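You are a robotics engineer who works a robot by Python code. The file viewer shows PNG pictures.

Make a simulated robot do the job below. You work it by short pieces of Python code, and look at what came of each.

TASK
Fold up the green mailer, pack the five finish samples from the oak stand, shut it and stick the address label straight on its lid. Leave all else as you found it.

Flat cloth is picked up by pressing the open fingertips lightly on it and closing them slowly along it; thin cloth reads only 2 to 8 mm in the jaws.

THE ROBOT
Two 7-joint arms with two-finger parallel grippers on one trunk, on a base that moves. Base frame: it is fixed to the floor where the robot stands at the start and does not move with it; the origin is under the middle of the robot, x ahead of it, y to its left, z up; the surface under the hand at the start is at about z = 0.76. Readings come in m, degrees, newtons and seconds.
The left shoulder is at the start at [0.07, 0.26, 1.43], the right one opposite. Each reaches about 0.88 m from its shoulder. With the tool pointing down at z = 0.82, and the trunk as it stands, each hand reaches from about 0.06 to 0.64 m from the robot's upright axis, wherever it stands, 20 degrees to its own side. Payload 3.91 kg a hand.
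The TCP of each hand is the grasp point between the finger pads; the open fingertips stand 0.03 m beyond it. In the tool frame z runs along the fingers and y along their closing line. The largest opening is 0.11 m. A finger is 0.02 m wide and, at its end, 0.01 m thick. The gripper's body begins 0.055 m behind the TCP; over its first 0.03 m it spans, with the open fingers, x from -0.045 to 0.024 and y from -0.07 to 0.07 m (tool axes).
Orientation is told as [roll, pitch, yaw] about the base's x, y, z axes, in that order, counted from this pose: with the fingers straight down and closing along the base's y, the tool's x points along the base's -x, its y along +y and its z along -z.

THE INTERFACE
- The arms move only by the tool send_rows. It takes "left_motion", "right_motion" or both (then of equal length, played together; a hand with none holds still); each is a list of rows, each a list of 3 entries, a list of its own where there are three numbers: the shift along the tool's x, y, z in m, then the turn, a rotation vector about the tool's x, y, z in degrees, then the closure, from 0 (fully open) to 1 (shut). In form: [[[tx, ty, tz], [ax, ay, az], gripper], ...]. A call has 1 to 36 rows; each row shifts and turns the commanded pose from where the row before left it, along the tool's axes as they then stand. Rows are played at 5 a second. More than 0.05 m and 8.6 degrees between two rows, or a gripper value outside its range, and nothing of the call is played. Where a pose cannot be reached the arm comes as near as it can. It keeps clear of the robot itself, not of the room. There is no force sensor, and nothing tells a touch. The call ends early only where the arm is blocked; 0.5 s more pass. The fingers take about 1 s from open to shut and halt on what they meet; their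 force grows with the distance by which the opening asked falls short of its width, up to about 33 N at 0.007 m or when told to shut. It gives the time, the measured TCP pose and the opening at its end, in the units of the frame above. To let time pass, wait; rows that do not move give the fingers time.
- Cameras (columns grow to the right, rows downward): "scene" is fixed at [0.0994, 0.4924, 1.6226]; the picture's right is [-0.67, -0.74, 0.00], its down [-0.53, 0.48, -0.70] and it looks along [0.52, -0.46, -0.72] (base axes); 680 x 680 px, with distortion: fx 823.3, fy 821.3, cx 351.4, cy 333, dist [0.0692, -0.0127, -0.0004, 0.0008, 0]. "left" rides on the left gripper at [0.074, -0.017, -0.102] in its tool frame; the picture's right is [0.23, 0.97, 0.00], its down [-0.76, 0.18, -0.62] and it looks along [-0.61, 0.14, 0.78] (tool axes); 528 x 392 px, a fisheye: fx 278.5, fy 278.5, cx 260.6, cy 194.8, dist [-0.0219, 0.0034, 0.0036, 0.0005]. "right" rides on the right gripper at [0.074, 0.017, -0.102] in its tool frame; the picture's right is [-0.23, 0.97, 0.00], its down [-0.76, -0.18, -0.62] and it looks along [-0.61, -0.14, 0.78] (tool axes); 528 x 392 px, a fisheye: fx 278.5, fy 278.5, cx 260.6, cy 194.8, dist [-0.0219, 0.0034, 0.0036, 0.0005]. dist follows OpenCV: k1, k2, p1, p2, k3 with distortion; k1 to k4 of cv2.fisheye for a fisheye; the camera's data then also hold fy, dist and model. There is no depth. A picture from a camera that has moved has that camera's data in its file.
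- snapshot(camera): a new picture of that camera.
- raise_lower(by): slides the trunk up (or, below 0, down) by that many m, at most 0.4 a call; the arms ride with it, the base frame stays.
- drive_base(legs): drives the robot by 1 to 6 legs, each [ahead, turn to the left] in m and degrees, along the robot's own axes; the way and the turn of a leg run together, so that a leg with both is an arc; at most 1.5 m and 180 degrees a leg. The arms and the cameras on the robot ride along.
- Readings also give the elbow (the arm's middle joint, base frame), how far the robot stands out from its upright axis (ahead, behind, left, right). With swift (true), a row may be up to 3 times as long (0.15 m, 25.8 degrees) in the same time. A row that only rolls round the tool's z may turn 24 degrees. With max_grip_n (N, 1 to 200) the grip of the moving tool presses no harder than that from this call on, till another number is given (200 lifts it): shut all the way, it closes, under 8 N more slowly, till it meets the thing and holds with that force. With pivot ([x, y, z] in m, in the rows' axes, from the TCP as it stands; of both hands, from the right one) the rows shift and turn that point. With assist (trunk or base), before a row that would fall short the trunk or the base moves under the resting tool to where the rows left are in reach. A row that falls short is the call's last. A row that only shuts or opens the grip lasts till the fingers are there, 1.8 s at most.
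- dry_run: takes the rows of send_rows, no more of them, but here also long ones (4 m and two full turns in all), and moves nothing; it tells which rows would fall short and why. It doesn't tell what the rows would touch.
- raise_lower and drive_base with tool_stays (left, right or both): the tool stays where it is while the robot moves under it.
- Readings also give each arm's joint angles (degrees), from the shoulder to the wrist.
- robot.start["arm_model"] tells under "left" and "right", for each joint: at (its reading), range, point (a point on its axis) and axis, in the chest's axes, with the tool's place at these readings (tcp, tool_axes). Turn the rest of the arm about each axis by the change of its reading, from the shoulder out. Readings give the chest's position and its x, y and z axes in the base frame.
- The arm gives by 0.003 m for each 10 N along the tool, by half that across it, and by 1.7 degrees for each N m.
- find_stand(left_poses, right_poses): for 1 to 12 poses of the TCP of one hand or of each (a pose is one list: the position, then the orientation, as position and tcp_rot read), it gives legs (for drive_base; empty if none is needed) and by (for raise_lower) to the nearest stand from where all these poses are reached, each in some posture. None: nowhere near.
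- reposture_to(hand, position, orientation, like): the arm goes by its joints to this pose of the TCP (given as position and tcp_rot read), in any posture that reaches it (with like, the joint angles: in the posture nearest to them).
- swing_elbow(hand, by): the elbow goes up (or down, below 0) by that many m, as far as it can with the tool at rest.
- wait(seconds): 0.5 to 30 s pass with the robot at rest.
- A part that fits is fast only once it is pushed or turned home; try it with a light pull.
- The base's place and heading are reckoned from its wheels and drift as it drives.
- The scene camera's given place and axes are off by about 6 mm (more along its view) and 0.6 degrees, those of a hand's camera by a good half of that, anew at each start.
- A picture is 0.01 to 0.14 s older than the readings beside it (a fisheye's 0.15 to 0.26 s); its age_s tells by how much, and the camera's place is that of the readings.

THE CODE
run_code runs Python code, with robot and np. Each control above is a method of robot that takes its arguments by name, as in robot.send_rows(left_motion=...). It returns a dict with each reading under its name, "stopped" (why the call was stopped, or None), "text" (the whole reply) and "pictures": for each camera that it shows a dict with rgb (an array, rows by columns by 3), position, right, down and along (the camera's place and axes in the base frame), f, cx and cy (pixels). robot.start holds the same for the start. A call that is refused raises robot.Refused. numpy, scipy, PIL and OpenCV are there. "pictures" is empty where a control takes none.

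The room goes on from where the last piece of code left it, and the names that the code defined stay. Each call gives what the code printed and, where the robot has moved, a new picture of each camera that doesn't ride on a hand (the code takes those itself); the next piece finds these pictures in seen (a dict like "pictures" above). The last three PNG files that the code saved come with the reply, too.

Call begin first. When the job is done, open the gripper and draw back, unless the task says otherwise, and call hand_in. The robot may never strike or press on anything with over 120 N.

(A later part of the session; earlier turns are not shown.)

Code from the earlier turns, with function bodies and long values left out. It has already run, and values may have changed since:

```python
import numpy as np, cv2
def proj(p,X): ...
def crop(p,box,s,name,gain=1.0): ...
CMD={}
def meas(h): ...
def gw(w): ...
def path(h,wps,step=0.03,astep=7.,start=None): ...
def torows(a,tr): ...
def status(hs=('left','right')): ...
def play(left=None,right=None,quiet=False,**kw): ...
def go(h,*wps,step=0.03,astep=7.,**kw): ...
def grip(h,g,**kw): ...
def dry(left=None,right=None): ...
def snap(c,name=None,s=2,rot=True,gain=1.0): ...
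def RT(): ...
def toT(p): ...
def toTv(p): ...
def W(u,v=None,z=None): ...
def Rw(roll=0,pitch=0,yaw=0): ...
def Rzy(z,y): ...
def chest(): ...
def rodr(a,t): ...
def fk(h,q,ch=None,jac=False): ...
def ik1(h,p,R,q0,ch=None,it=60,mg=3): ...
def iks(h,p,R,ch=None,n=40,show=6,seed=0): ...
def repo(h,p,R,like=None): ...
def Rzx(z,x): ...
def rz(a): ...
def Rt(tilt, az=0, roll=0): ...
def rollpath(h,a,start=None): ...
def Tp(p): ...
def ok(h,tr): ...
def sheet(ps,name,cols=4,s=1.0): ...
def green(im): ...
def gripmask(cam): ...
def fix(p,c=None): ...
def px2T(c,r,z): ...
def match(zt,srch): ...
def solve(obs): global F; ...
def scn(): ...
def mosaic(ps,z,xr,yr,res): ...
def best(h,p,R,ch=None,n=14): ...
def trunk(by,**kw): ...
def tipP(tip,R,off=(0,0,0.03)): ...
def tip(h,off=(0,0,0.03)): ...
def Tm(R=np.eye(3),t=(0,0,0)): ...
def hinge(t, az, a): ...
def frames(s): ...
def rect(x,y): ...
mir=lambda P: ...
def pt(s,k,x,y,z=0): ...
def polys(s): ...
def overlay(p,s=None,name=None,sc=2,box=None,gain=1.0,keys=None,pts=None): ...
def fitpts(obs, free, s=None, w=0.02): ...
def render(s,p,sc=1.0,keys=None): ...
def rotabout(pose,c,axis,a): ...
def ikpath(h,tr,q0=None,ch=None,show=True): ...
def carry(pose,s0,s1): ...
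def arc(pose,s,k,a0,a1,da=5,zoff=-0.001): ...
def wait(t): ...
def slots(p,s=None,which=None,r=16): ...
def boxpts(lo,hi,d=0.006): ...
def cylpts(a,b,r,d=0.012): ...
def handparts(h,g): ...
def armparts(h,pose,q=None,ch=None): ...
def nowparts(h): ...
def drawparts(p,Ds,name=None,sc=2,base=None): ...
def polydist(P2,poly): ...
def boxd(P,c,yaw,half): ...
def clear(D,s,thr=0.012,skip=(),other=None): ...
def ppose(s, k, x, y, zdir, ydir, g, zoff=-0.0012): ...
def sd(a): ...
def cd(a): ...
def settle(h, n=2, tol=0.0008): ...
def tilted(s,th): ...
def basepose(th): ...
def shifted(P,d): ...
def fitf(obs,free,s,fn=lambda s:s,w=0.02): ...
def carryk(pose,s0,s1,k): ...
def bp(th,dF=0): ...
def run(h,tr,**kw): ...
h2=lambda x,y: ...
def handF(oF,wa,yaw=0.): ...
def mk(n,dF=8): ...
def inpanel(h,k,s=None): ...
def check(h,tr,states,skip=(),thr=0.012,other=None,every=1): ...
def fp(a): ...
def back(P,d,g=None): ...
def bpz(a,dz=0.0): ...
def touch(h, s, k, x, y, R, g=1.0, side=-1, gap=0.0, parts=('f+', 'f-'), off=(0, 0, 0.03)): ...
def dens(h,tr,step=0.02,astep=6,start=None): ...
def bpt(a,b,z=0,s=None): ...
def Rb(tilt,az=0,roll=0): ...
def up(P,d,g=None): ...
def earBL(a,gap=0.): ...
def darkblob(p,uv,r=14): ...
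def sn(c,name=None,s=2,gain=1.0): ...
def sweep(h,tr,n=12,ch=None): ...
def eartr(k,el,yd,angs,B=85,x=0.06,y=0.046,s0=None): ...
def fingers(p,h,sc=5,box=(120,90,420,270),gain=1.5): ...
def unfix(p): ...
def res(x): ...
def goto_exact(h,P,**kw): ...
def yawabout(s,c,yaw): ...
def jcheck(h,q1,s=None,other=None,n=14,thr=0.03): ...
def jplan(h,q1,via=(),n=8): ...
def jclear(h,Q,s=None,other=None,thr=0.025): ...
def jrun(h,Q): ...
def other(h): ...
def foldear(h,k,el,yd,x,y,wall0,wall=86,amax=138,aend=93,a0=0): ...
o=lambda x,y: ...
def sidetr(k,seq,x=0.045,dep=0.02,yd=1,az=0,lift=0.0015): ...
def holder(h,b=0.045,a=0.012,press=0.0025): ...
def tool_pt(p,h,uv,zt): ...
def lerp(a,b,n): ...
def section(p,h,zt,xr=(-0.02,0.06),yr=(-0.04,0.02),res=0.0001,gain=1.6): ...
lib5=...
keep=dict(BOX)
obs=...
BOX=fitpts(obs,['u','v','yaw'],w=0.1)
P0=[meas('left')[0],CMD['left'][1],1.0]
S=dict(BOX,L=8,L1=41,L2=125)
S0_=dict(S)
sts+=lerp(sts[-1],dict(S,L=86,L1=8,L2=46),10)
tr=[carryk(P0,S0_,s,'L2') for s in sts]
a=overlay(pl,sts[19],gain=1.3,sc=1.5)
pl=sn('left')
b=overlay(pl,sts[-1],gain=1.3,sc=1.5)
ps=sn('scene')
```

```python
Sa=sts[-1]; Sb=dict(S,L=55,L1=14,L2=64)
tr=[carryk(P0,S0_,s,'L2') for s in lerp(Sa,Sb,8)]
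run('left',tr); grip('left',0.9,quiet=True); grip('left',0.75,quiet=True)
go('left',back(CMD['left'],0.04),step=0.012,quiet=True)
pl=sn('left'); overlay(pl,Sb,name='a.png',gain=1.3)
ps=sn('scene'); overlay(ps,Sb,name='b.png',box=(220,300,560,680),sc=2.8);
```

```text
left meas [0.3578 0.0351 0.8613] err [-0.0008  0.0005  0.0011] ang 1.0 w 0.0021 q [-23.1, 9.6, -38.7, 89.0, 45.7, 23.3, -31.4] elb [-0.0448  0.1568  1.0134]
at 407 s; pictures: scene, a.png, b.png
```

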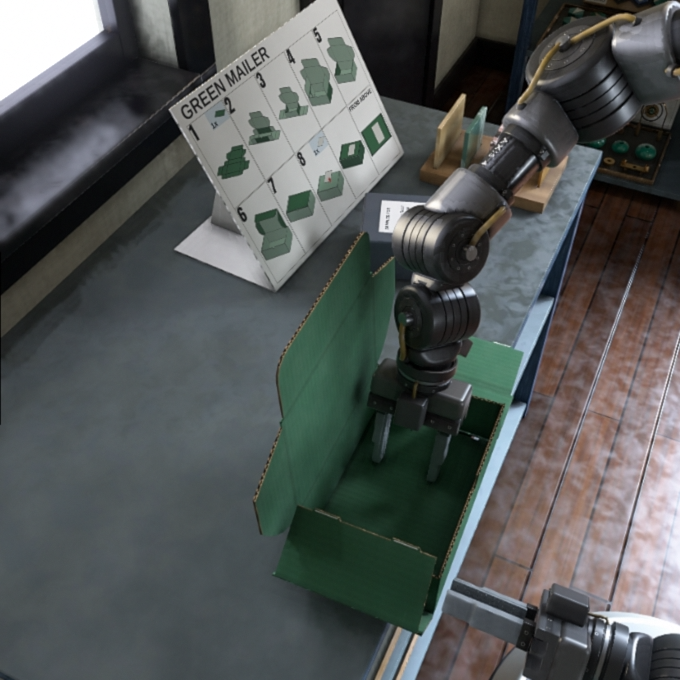

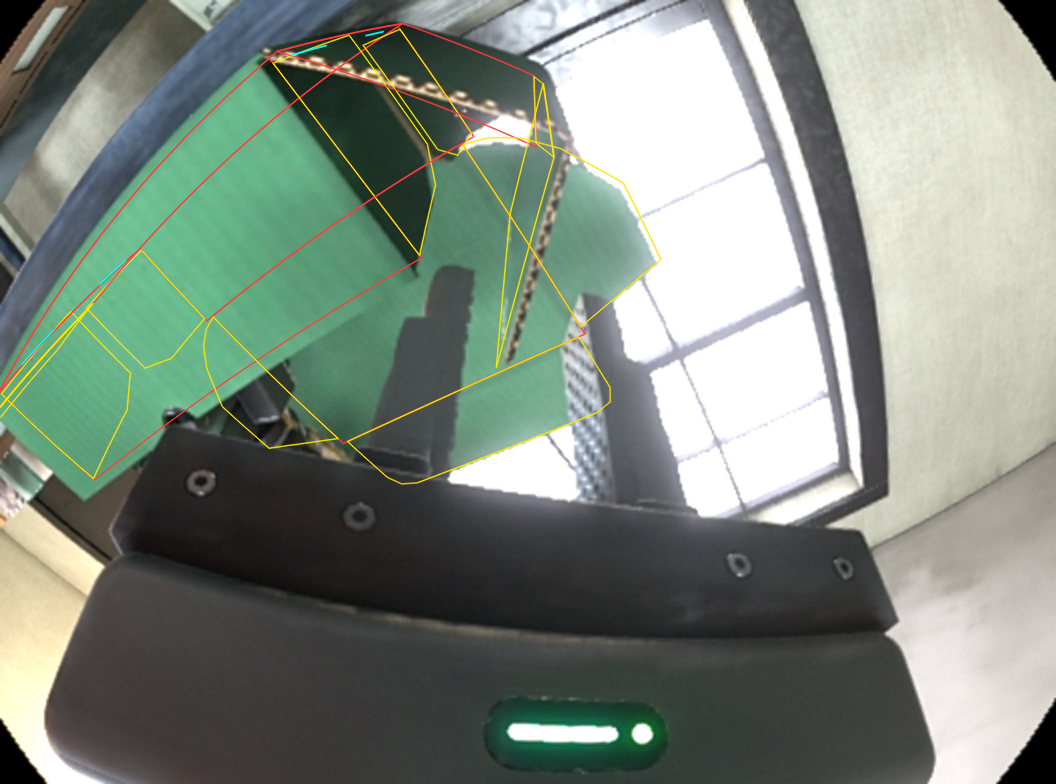

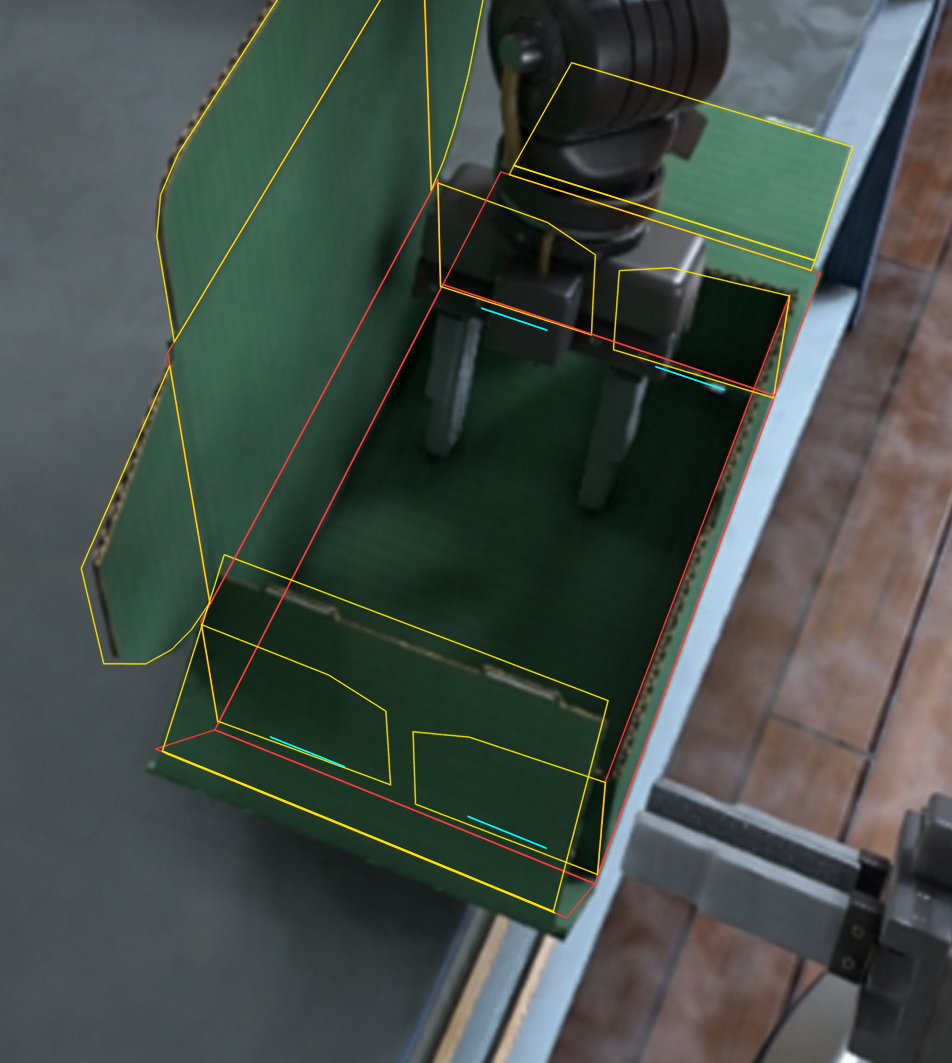

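```python
BOX.update(L=49,L1=12,L2=73,F=89,B=88,u=0.446,v=-0.1055,yaw=2.3)
def share(rel): return dict(a1=12+(rel-85)*0.42,a2=rel-12-(rel-85)*0.42)
def sst(k,L,rel):
    d=share(rel); return dict(BOX,**{k:L,k+'1':d['a1'],k+'2':d['a2']})
def nut(k,s,do=0.042,di=0.045,a=0.0,w=None,tilt=None,gap=0.0):
    sg=1 if k=='L' else -1
    Po=pt(s,k,0.0775-do,-sg*a,-0.0028-gap); Pi=pt(s,k+'2',di,-sg*a,-0.0028-gap)
    Ub=frames(s)['base'][:3,0]; Vb=frames(s)['base'][:3,1]*sg
    if tilt is None: e=(Pi-Po)/np.linalg.norm(Pi-Po); w=np.linalg.norm(Pi-Po)
    else: e=-Vb*cd(tilt)+np.array([0,0,sd(tilt)])
    z=np.cross(e,Ub); z=z if z[2]<0 else -z
    R=Rzx(z,-Ub); return [tipP(Po+e*w/2,R),R,gw(w)]
def nuttraj(k,L0):
    A=[(L,85,0.105,62-(L-L0)*17/(90-L0)) for L in np.linspace(L0,90,10)]
    sts=[sst(k,L,r) for L,r,_,_ in A]; tr=[nut(k,s,do=0.03+0.012*i/9,w=a[2],tilt=a[3]) for i,(s,a) in enumerate(zip(sts,A))]
    sts2=[sst(k,90,r) for r in np.arange(85,178,4.)]; tr2=[nut(k,s) for s in sts2]
    return tr,sts,tr2,sts2
tr,sts,tr2,sts2=nuttraj('L',49)
Pp=back(nut('L',sts[0],do=0.03,w=0.105,tilt=62,gap=0.006),0.05)
qs=iks('left',Pp[0],Pp[1],n=20,show=4)
q1,o_=ik1('left',Pp[0],Pp[1],[55,45,-100,70,-25,35,118]); print(o_,q1)
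allP=[Pp]+tr+tr2; allS=[sts[0]]+sts+sts2; w={}
for i,(P,s,(q,o_)) in enumerate(zip(allP,allS,ikpath('left',allP,q1,show=False))):
    if not o_: print('NOIK',i)
    for a,b,d in clear(armparts('left',P,q),s,0.012,other=other('left')): w[a,b]=min(w.get((a,b),(99,)),(d,i))
print(w,np.round(q)); print([round(0.11*(1-P[2]),3) for P in tr2])
```

```text
m15 [  64.   48. -132.   82.   17.   37.  139.] elb [0.31 0.38 1.23]
True [ 46.0404  52.8005 -94.3207  82.1696 -17.7538  36.5885 120.1985]
{('f+', 'L'): (0, 1), ('f+', 'L1'): (5, 34), ('f-', 'L2'): (-1, 34), ('f+', 'FL'): (3, 10), ('f+', 'BL'): (4, 10), ('f-', 'L1'): (0, 34), ('f-', 'FL'): (5, 34), ('f-', 'BL'): (4, 34), ('f-', 'L'): (6, 34), ('f+', 'L2'): (10, 34)} [  62.   26. -105.   91.  -57.  -23.  152.]
[0.074, 0.072, 0.07, 0.067, 0.065, 0.063, 0.061, 0.058, 0.056, 0.053, 0.051, 0.048, 0.045, 0.042, 0.04, 0.037, 0.034, 0.031, 0.028, 0.025, 0.022, 0.019, 0.016, 0.013]
at 407 s; pictures: none, as the robot has not moved
```

```python
go('left',back(CMD['left'],0.02),quiet=True)
Q=jplan('left',q1,via=[(0.30,0.14,0.90),(0.38,0.16,0.90)],n=8); w=jclear('left',Q,other=other('left'),thr=0.015)
assert not w
jrun('left',Q); go('left',Pp,quiet=True)
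go('right',up(CMD['right'],-0.0015))
pl=sn('left'); overlay(pl,name='a.png',gain=1.3)
ps=sn('scene'); overlay(ps,name='b.png',box=(180,300,560,680),sc=2.5);
```

```text
jclear {}
left meas [0.4387 0.1047 0.8798] err [-0.0002  0.0014  0.0006] ang 0.3 w 0.0279 q [43.5, 52.9, -89.0, 82.0, -22.3, 36.2, 117.6] elb [0.2576 0.3952 1.1911]
right meas [ 0.4597 -0.154   0.794 ] err [0.0011 0.0002 0.003 ] ang 0.2 w 0.0601 q [57.7, 7.2, -105.5, 69.6, -44.7, -13.1, 53.1] elb [ 0.3935 -0.4259  1.162 ]
at 419 s; pictures: scene, a.png, b.png
```

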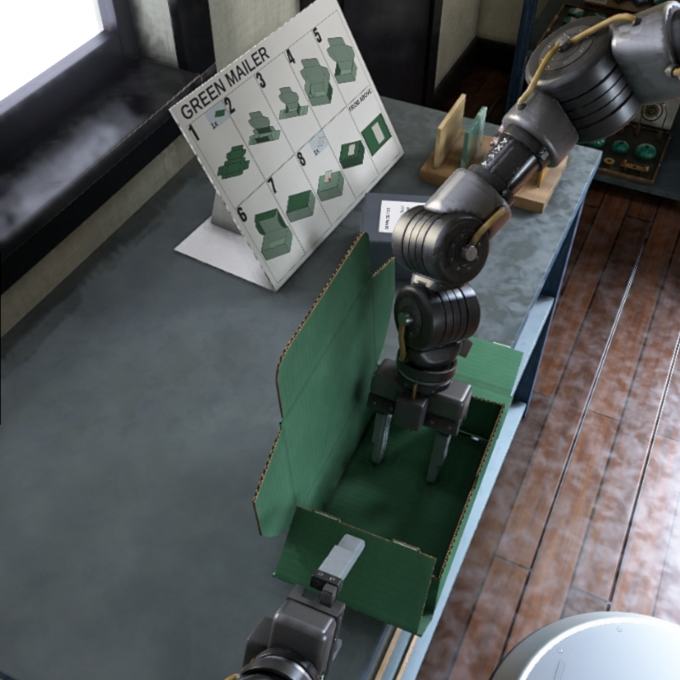

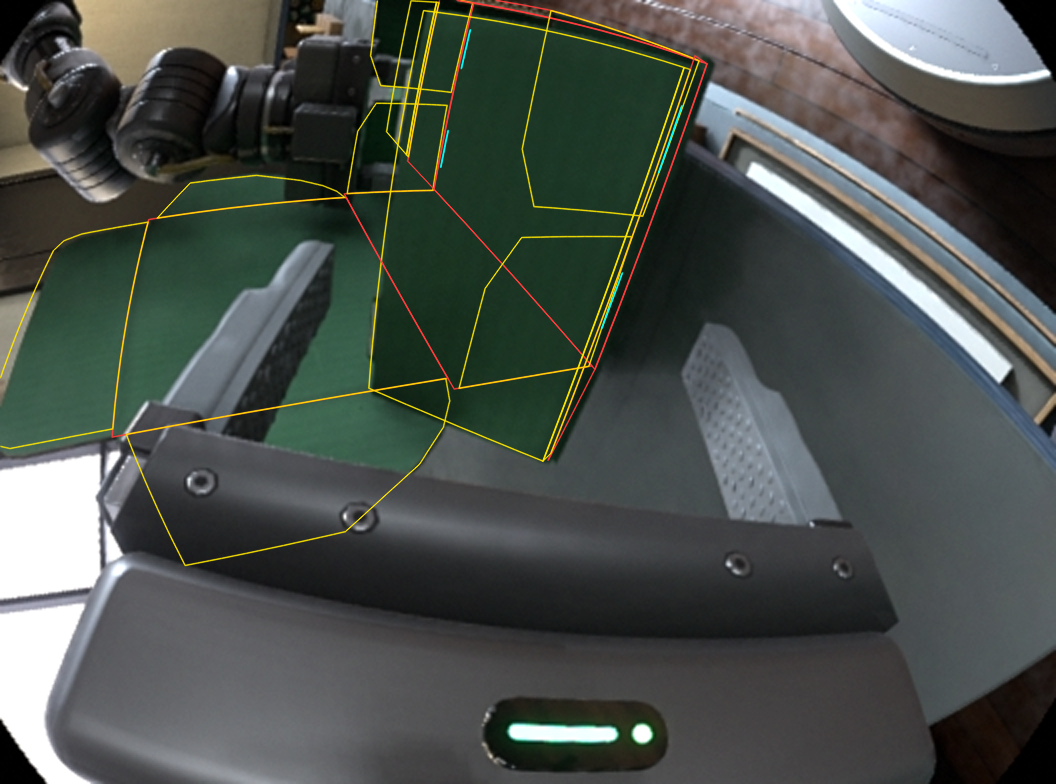

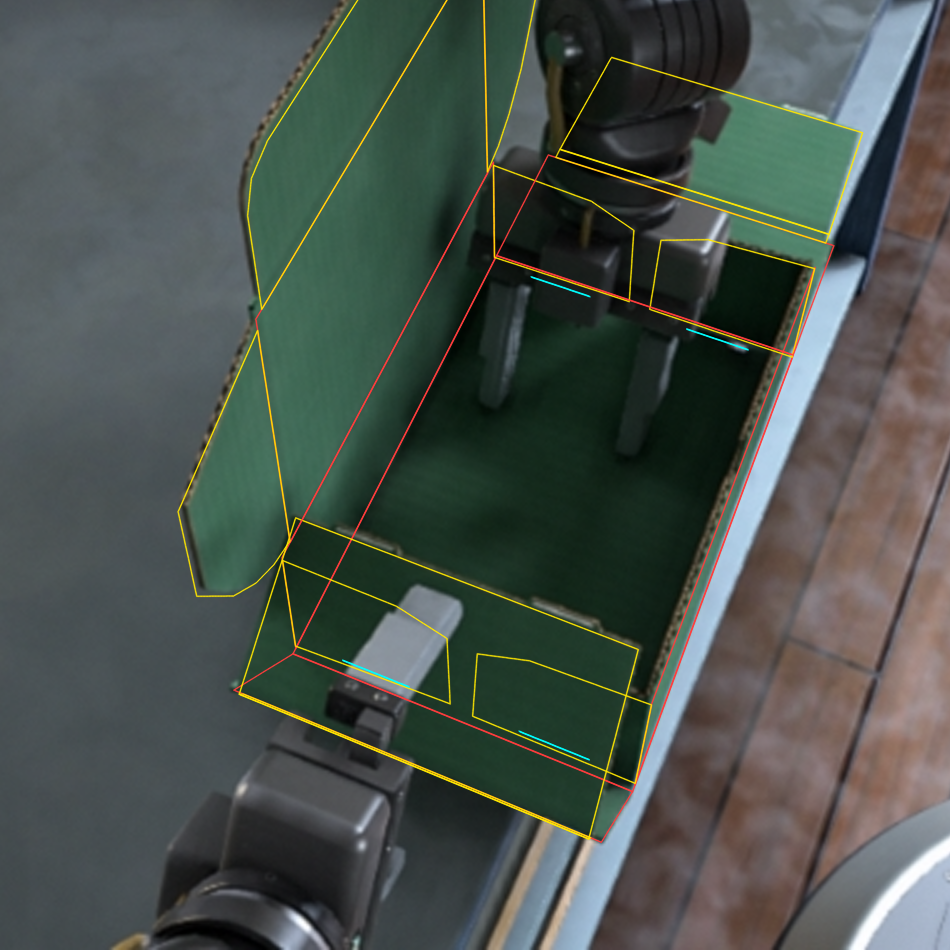

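```python
run('left',dens('left',tr,step=0.012,astep=4))
pl=sn('left'); a=overlay(pl,sts[-1],gain=1.4,sc=1.5)
run('left',dens('left',tr2[:1],step=0.006,astep=3)+[tr2[0]]*2+tr2[1:12])
pl=sn('left'); b=overlay(pl,sts2[11],gain=1.4,sc=1.5); sheet([a,b],'a.png',2)
ps=sn('scene'); overlay(ps,sts2[11],name='b.png',box=(180,300,560,680),sc=2.5);
```

```text
left meas [0.4427 0.009  0.8578] err [0.0012 0.0027 0.0008] ang 0.4 w 0.1056 q [48.5, 43.2, -91.6, 91.9, -29.3, 5.3, 126.7] elb [0.3045 0.3446 1.1716]
left meas [0.4415 0.0143 0.8369] err [0.0003 0.0001 0.0006] ang 0.3 w 0.0478 q [53.7, 37.9, -95.5, 93.2, -40.7, -11.5, 134.4] elb [0.3381 0.3184 1.1811]
at 426 s; pictures: scene, a.png, b.png
```

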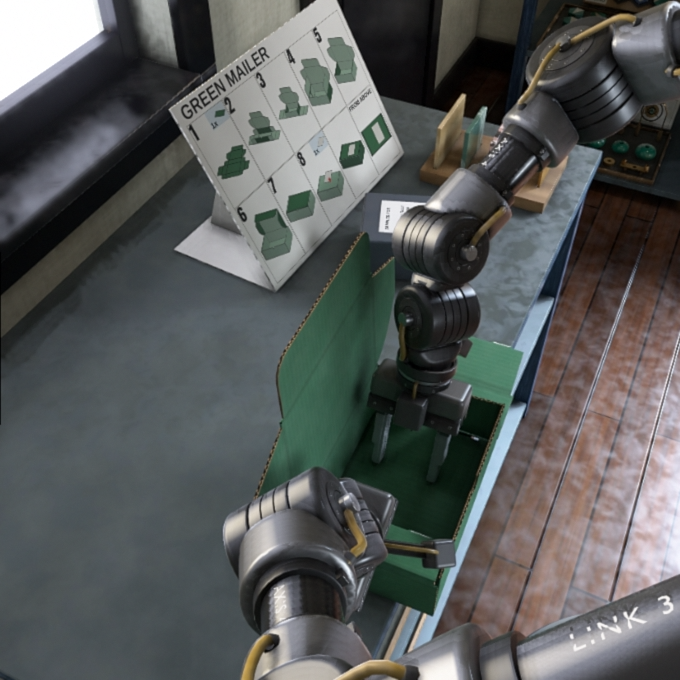

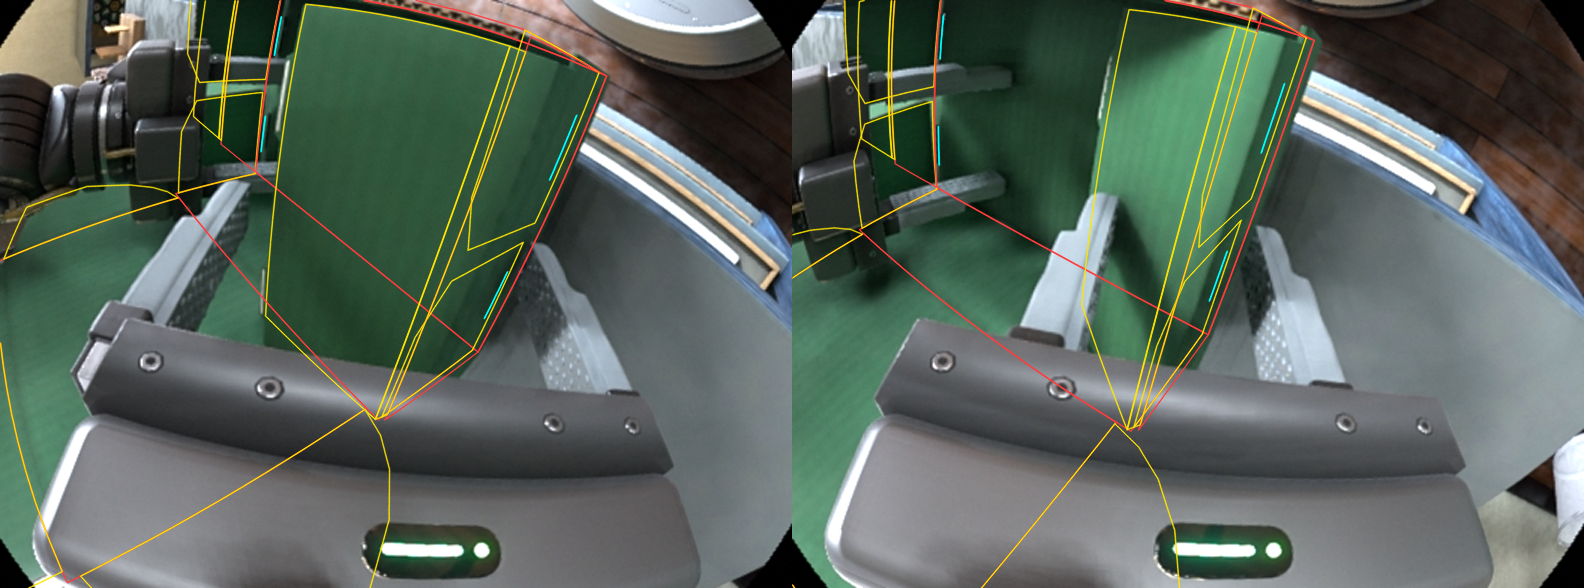

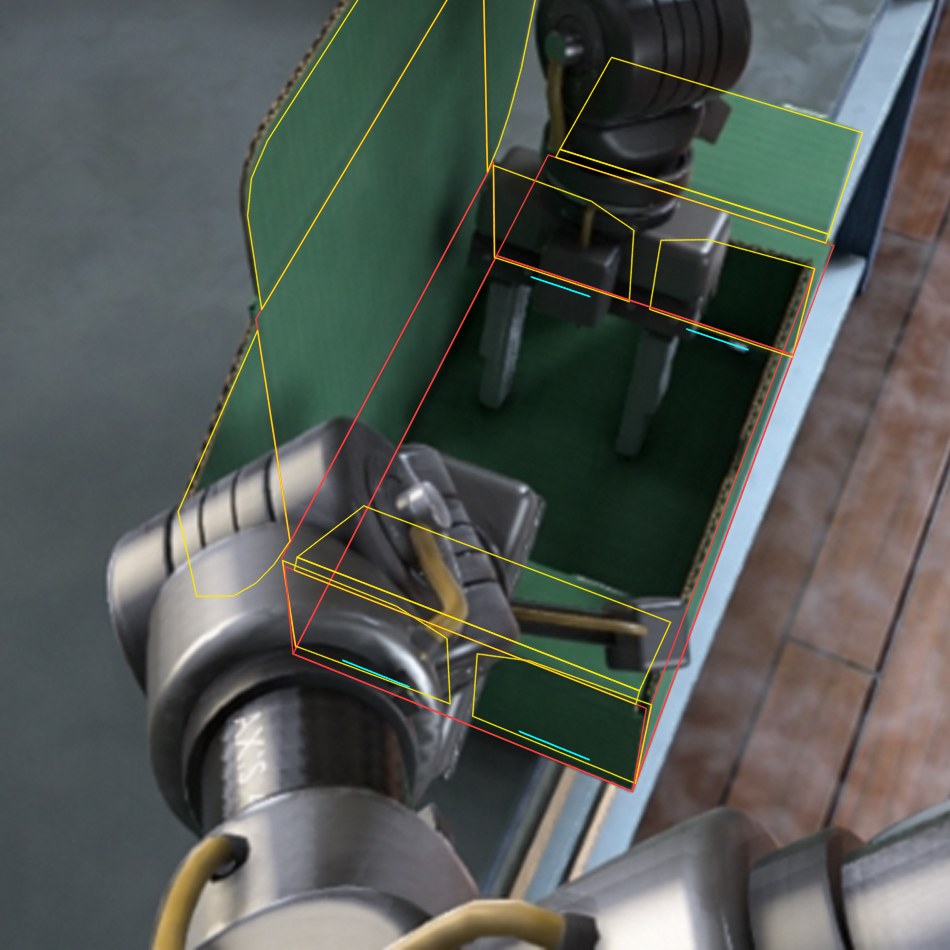

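```python
status()
print(BOX)
print(len(tr2), len(sts2))
for s in sts2: print(s if not isinstance(s,dict) else {k:round(s[k],1) for k in ('L','L1','L2')})
import inspect
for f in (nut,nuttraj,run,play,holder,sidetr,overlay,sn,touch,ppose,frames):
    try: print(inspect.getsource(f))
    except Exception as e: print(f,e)
```

```text
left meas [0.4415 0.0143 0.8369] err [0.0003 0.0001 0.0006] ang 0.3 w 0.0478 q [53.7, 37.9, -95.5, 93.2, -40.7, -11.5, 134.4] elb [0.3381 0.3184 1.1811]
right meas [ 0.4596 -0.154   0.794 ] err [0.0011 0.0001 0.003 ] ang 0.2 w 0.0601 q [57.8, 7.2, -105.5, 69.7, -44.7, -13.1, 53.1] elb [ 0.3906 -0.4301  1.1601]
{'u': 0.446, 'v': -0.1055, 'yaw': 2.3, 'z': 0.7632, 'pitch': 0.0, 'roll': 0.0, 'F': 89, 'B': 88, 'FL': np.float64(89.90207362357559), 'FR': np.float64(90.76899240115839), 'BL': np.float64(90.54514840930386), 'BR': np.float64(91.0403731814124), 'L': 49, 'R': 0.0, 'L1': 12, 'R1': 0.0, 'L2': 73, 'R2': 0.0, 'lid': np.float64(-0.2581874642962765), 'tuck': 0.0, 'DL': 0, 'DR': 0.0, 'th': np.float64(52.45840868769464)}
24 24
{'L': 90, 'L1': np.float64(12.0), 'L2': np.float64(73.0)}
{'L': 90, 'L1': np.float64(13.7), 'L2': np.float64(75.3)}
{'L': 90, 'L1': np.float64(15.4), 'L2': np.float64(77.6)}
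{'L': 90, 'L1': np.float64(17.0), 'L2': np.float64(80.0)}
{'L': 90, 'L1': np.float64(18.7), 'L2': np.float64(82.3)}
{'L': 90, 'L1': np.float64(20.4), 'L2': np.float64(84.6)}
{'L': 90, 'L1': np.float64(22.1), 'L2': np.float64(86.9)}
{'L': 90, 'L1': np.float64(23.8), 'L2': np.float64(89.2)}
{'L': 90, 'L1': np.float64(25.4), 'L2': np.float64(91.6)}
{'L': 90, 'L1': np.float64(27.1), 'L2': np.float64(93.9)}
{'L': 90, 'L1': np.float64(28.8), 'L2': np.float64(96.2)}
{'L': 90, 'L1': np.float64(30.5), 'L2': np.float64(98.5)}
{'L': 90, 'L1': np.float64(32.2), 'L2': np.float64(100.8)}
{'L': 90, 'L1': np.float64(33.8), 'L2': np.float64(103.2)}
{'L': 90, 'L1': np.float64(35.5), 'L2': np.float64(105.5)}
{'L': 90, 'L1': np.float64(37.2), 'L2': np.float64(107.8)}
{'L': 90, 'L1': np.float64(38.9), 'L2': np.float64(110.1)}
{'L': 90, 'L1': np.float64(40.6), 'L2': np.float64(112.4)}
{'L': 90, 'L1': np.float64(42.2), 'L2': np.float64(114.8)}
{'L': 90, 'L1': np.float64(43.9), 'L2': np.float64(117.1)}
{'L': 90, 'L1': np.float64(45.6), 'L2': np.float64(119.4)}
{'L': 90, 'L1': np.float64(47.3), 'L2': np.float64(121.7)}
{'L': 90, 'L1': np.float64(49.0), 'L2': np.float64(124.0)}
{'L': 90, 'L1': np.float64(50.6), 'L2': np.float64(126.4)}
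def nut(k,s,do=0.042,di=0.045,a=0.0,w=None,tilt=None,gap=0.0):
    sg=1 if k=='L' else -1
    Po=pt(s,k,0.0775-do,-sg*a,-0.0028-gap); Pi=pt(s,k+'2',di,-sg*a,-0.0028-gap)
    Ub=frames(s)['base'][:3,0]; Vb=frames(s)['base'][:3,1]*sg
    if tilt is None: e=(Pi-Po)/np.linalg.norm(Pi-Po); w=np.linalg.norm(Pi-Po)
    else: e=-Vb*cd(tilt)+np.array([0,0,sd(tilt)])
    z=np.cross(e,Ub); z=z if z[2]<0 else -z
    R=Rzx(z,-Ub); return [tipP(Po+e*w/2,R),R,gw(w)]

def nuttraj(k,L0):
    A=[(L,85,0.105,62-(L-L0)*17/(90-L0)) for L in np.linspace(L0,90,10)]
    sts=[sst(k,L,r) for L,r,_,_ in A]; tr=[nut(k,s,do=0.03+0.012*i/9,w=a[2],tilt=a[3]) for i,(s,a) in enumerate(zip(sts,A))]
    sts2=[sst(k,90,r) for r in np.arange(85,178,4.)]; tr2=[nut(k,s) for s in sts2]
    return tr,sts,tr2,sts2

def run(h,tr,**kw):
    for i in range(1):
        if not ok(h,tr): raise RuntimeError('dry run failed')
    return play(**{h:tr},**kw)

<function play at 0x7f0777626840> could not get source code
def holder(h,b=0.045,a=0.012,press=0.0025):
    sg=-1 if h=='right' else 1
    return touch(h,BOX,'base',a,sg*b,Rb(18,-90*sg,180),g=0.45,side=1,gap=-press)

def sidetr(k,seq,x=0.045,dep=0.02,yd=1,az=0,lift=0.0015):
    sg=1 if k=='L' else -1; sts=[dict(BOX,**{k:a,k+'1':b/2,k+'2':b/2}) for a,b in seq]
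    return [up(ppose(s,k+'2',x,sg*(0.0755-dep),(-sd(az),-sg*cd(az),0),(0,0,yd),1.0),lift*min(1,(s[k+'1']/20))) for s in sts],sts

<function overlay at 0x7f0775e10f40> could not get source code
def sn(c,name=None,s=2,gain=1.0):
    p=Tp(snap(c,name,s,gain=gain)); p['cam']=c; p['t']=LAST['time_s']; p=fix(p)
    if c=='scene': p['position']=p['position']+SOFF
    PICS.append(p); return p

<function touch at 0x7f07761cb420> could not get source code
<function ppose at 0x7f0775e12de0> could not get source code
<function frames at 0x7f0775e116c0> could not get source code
at 426 s; pictures: none, as the robot has not moved
```

```python
run('left',tr2[12:19]); settle() if False else None
status()
s=sts2[18]
p=sn('scene'); overlay(p,s,'a.png',sc=2,box=(100,200,450,550))
p=sn('left'); overlay(p,s,'b.png')
p=sn('right'); overlay(p,s,'c.png')
```

```text
left meas [0.4403 0.0149 0.8317] err [-0.0008 -0.0005  0.0006] ang 0.3 w 0.028 q [57.9, 31.5, -99.4, 93.1, -51.1, -21.1, 144.6] elb [0.3642 0.2807 1.1874]
left meas [0.4403 0.0149 0.8317] err [-0.0008 -0.0005  0.0006] ang 0.3 w 0.028 q [57.9, 31.5, -99.4, 93.1, -51.1, -21.1, 144.6] elb [0.3642 0.2807 1.1874]
right meas [ 0.4597 -0.1537  0.794 ] err [0.0011 0.0004 0.003 ] ang 0.1 w 0.0601 q [57.7, 7.2, -105.5, 69.6, -44.6, -13.0, 53.0] elb [ 0.3888 -0.432   1.1634]
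at 428 s; pictures: scene, a.png, b.png, c.png
```

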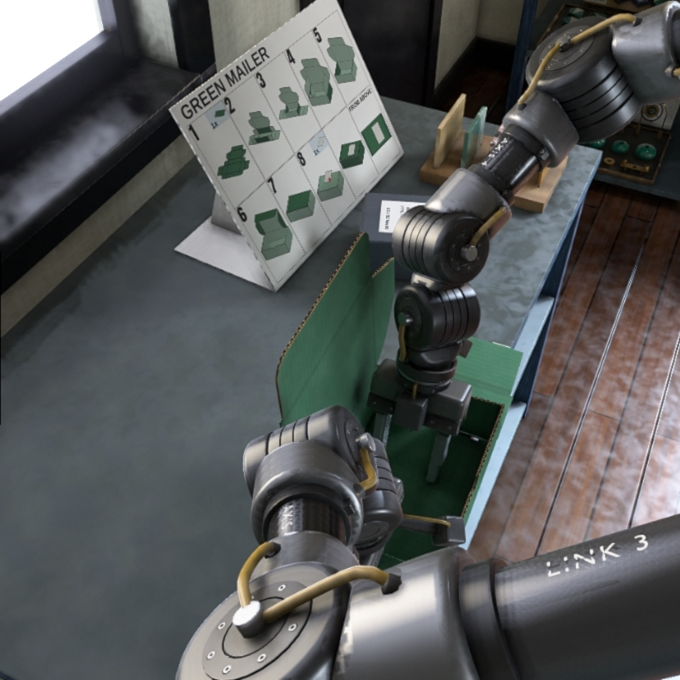

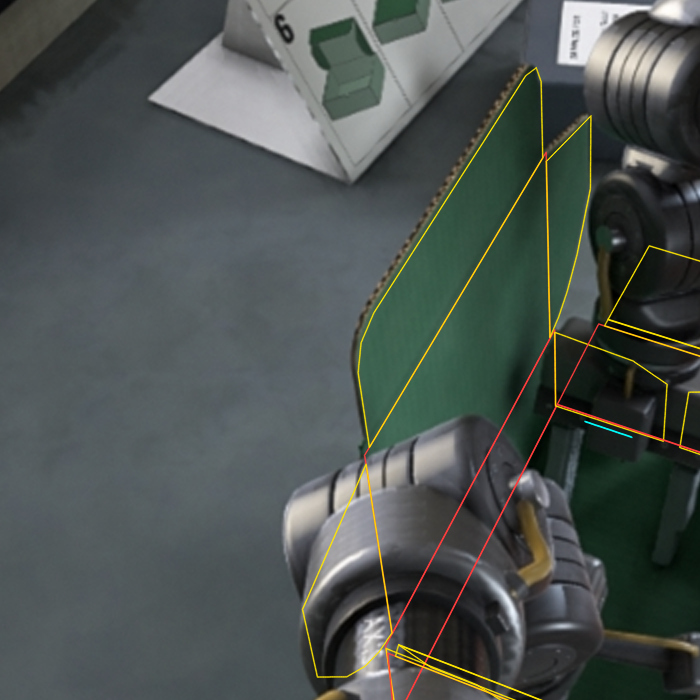

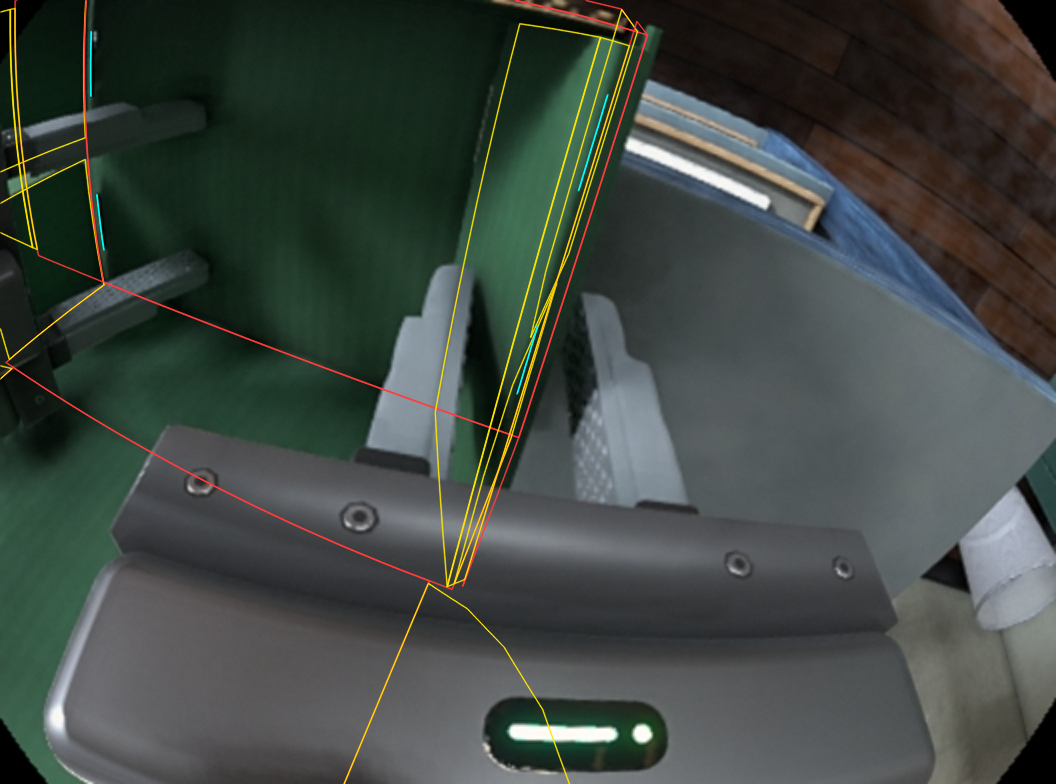

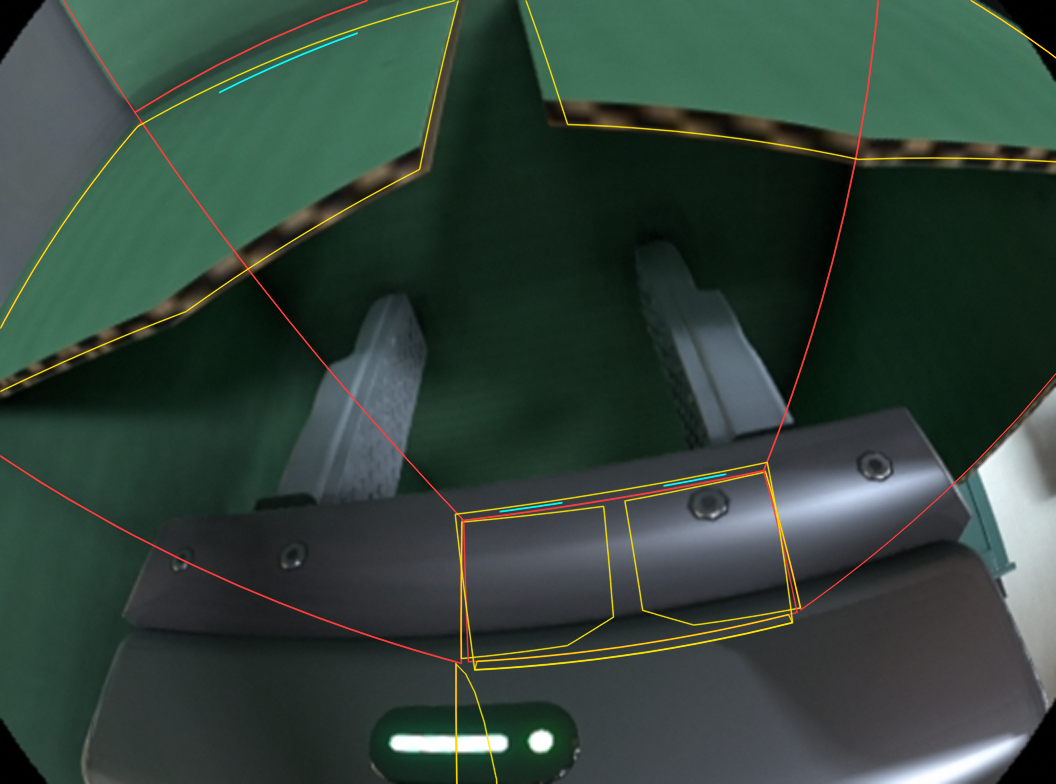

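```python
run('left',tr2[19:]); 
status()
s=sts2[-1]
p=sn('left','a.png',gain=1.5); overlay(p,s,'b.png')
```

```text
left meas [0.4398 0.0175 0.8285] err [-0.0012 -0.0013 -0.0007] ang 0.9 w 0.0111 q [59.8, 26.4, -101.0, 90.9, -60.0, -24.7, 151.7] elb [0.384  0.252  1.1885]
left meas [0.4398 0.0175 0.8285] err [-0.0012 -0.0013 -0.0007] ang 0.9 w 0.0111 q [59.8, 26.4, -101.0, 90.9, -60.0, -24.7, 151.7] elb [0.384  0.252  1.1885]
right meas [ 0.4604 -0.1527  0.794 ] err [0.0018 0.0014 0.003 ] ang 0.2 w 0.0601 q [57.6, 7.1, -105.5, 69.5, -44.4, -13.0, 53.0] elb [ 0.3888 -0.432   1.1634]
at 429 s; pictures: scene, a.png, b.png
```

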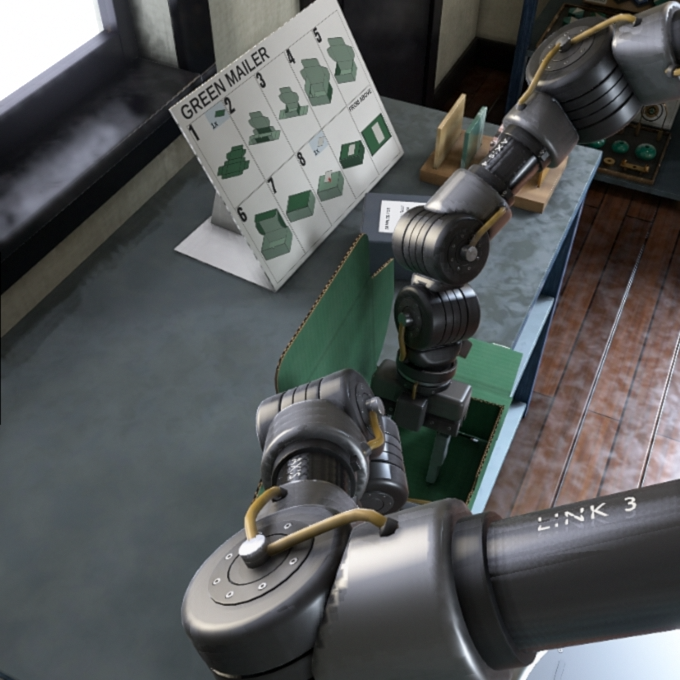

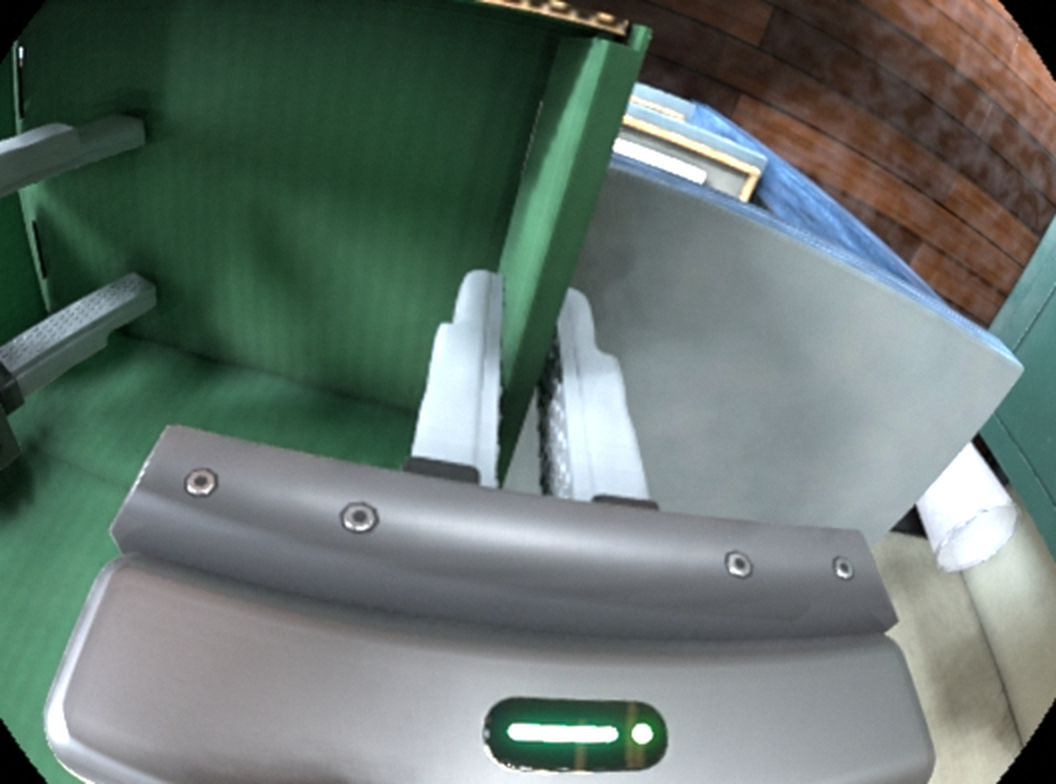

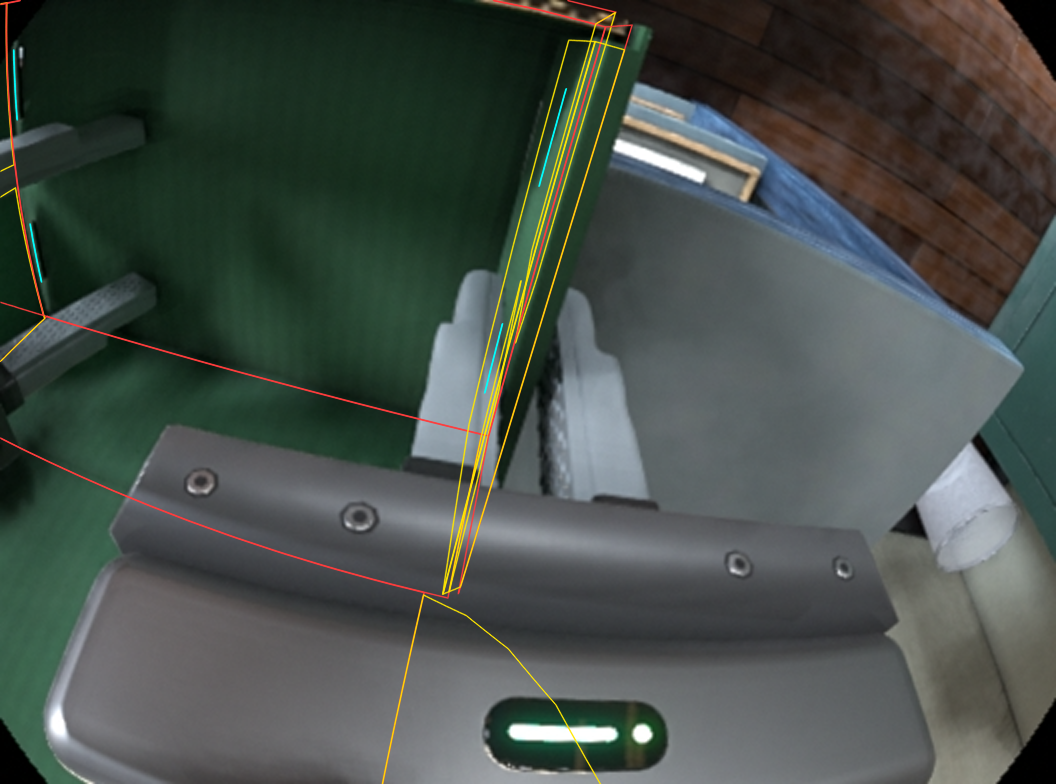

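```python
print(CMD['left'][2], gw(0.013))
import inspect
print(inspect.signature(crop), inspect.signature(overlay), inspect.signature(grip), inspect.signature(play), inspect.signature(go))
p1=p
grip('left',1.0); wait(0.5); status()
p=sn('left')
from PIL import Image
def zoom(p,box,sc=6,gain=2.0):
    x0,y0,x1,y1=box
    a=np.clip(p['rgb'][y0:y1,x0:x1].astype(float)*gain,0,255).astype(np.uint8)
    return np.array(Image.fromarray(a).resize(((x1-x0)*sc,(y1-y0)*sc),Image.BICUBIC))
Image.fromarray(np.hstack([zoom(p1,(225,0,340,160),5,2.5),zoom(p,(225,0,340,160),5,2.5)])).save('a.png')
```

```text
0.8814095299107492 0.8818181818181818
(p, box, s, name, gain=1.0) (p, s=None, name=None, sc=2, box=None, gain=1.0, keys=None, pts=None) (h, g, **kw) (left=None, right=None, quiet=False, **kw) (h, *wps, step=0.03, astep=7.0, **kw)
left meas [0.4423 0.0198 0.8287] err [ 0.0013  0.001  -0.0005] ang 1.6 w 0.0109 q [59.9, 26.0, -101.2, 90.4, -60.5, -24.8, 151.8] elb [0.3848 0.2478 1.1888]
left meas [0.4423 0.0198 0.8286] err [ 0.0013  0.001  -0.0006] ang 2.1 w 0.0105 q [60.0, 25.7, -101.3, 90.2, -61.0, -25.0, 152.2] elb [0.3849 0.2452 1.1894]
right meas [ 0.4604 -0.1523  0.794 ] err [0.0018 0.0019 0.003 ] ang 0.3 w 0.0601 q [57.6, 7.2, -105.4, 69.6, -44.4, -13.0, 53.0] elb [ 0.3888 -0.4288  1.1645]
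at 431 s; pictures: scene, a.png
```

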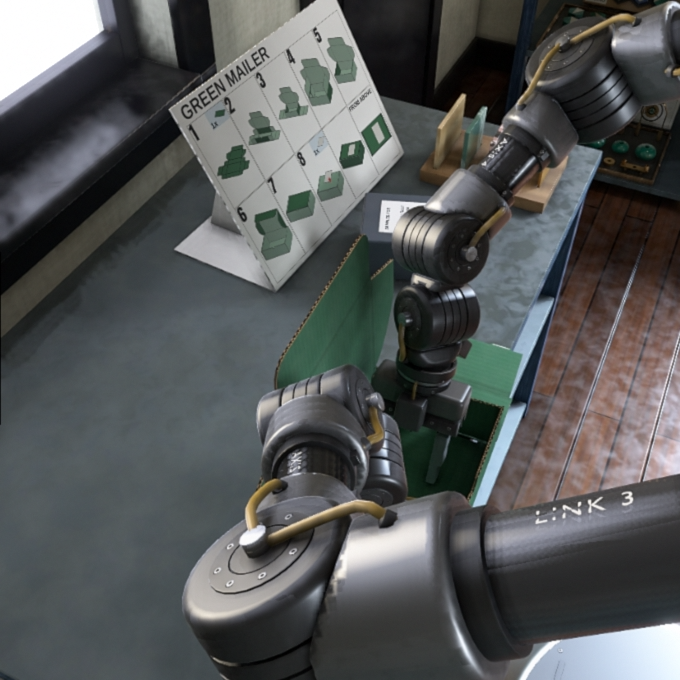

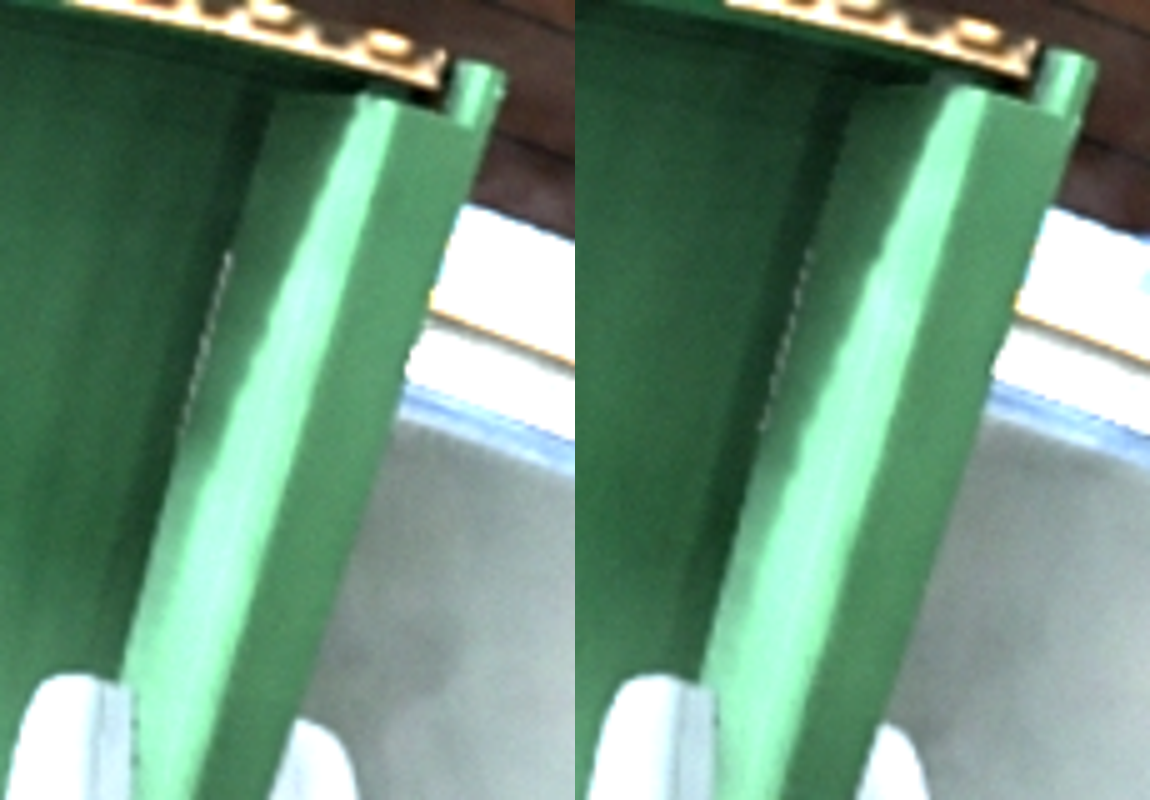

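```python
M=meas('left'); 
Rz_=np.array([[cd(23),-sd(23),0],[sd(23),cd(23),0],[0,0,1]])
print('meas axes (table)\n',(Rz_.T@M[1]).round(3)); print('cmd axes\n',(Rz_.T@CMD['left'][1]).round(3)); print('tip',tip('left'))
print(frames(BOX)['base'].round(4))
s=dict(BOX,L=90,L1=90,L2=90)
for nm,x,z in (('L',0.04,-0.0028),('L',0.0775,-0.0028),('L2',0.0,-0.0028),('L2',0.04,-0.0028),('L2',0.0785,-0.0028),('L2',0.0785,0)): print(nm,x,pt(s,nm,x,0,z).round(4))
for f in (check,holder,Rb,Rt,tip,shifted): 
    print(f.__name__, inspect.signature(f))
import glob; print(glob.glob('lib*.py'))
```

```text
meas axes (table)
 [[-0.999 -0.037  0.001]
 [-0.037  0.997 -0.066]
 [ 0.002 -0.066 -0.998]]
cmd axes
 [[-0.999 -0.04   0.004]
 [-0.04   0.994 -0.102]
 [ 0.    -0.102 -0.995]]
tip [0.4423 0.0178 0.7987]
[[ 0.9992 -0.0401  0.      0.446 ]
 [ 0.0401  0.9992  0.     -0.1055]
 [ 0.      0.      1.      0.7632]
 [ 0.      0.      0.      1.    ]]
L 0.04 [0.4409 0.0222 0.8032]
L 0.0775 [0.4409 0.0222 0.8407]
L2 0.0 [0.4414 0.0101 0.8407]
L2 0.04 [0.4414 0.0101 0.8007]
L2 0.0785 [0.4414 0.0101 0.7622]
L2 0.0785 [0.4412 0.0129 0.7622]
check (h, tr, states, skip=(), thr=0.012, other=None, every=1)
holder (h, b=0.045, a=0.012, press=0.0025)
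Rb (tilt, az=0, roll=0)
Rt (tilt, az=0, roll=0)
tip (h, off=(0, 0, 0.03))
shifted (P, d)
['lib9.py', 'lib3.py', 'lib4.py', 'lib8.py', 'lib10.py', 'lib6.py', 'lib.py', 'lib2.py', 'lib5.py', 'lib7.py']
at 431 s; pictures: none, as the robot has not moved
```

```python
R0=Rzx(np.array([0,0,-1.]),-frames(BOX)['base'][:3,0])
t=tip('left')
go('left',[tipP(t+[0,-0.0005,0.0005],R0),R0,1.0],step=0.003,astep=2); wait(0.5)
sL=dict(BOX,L=90,L1=70,L2=110)
P0=CMD['right']
for tilt,tp in ((40,(0.45,-0.12,0.86)),(45,(0.45,-0.13,0.88)),(35,(0.45,-0.11,0.85))):
    R=Rb(tilt,90,180); P=[tipP(np.array(tp),R),R,0.0]
    tr=dens('right',[up(P0,0.07),P])
    print(tilt,tp); o=ikpath('right',tr[-1:]); 
    print(clear(armparts('right',P,o[-1][0]),sL,other=nowparts('left')))
status()
```

```text
left meas [0.4414 0.0189 0.8281] err [-0.0009  0.0017 -0.0011] ang 25.1 w 0.0083 q [60.7, 22.8, -102.0, 88.7, -65.4, -26.2, 155.8] elb [0.3928 0.2283 1.188 ]
40 (0.45, -0.12, 0.86)
0 True [ 58.  21. -98.  88. -34.  -6.  50.] [ 0.38 -0.51  1.17]
[('body', 'lid', 11)]
45 (0.45, -0.13, 0.88)
0 True [ 57.  25. -96.  91. -32.  -2.  49.] [ 0.37 -0.54  1.18]
[('body', 'lid', 11)]
35 (0.45, -0.11, 0.85)
0 True [ 59.  17. -99.  86. -38.  -9.  53.] [ 0.39 -0.49  1.18]
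[('f-', 'lid', 11), ('body', 'lid', 10)]
left meas [0.4415 0.019  0.828 ] err [-0.0008  0.0017 -0.0012] ang 25.0 w 0.0082 q [60.7, 22.8, -102.0, 88.6, -65.5, -26.2, 155.8] elb [0.3935 0.2283 1.1888]
right meas [ 0.4587 -0.1524  0.7948] err [0.0002 0.0018 0.0038] ang 25.3 w 0.0601 q [57.7, 7.1, -105.4, 69.6, -44.5, -13.1, 53.0] elb [ 0.3916 -0.4296  1.1635]
at 432 s; pictures: scene
```

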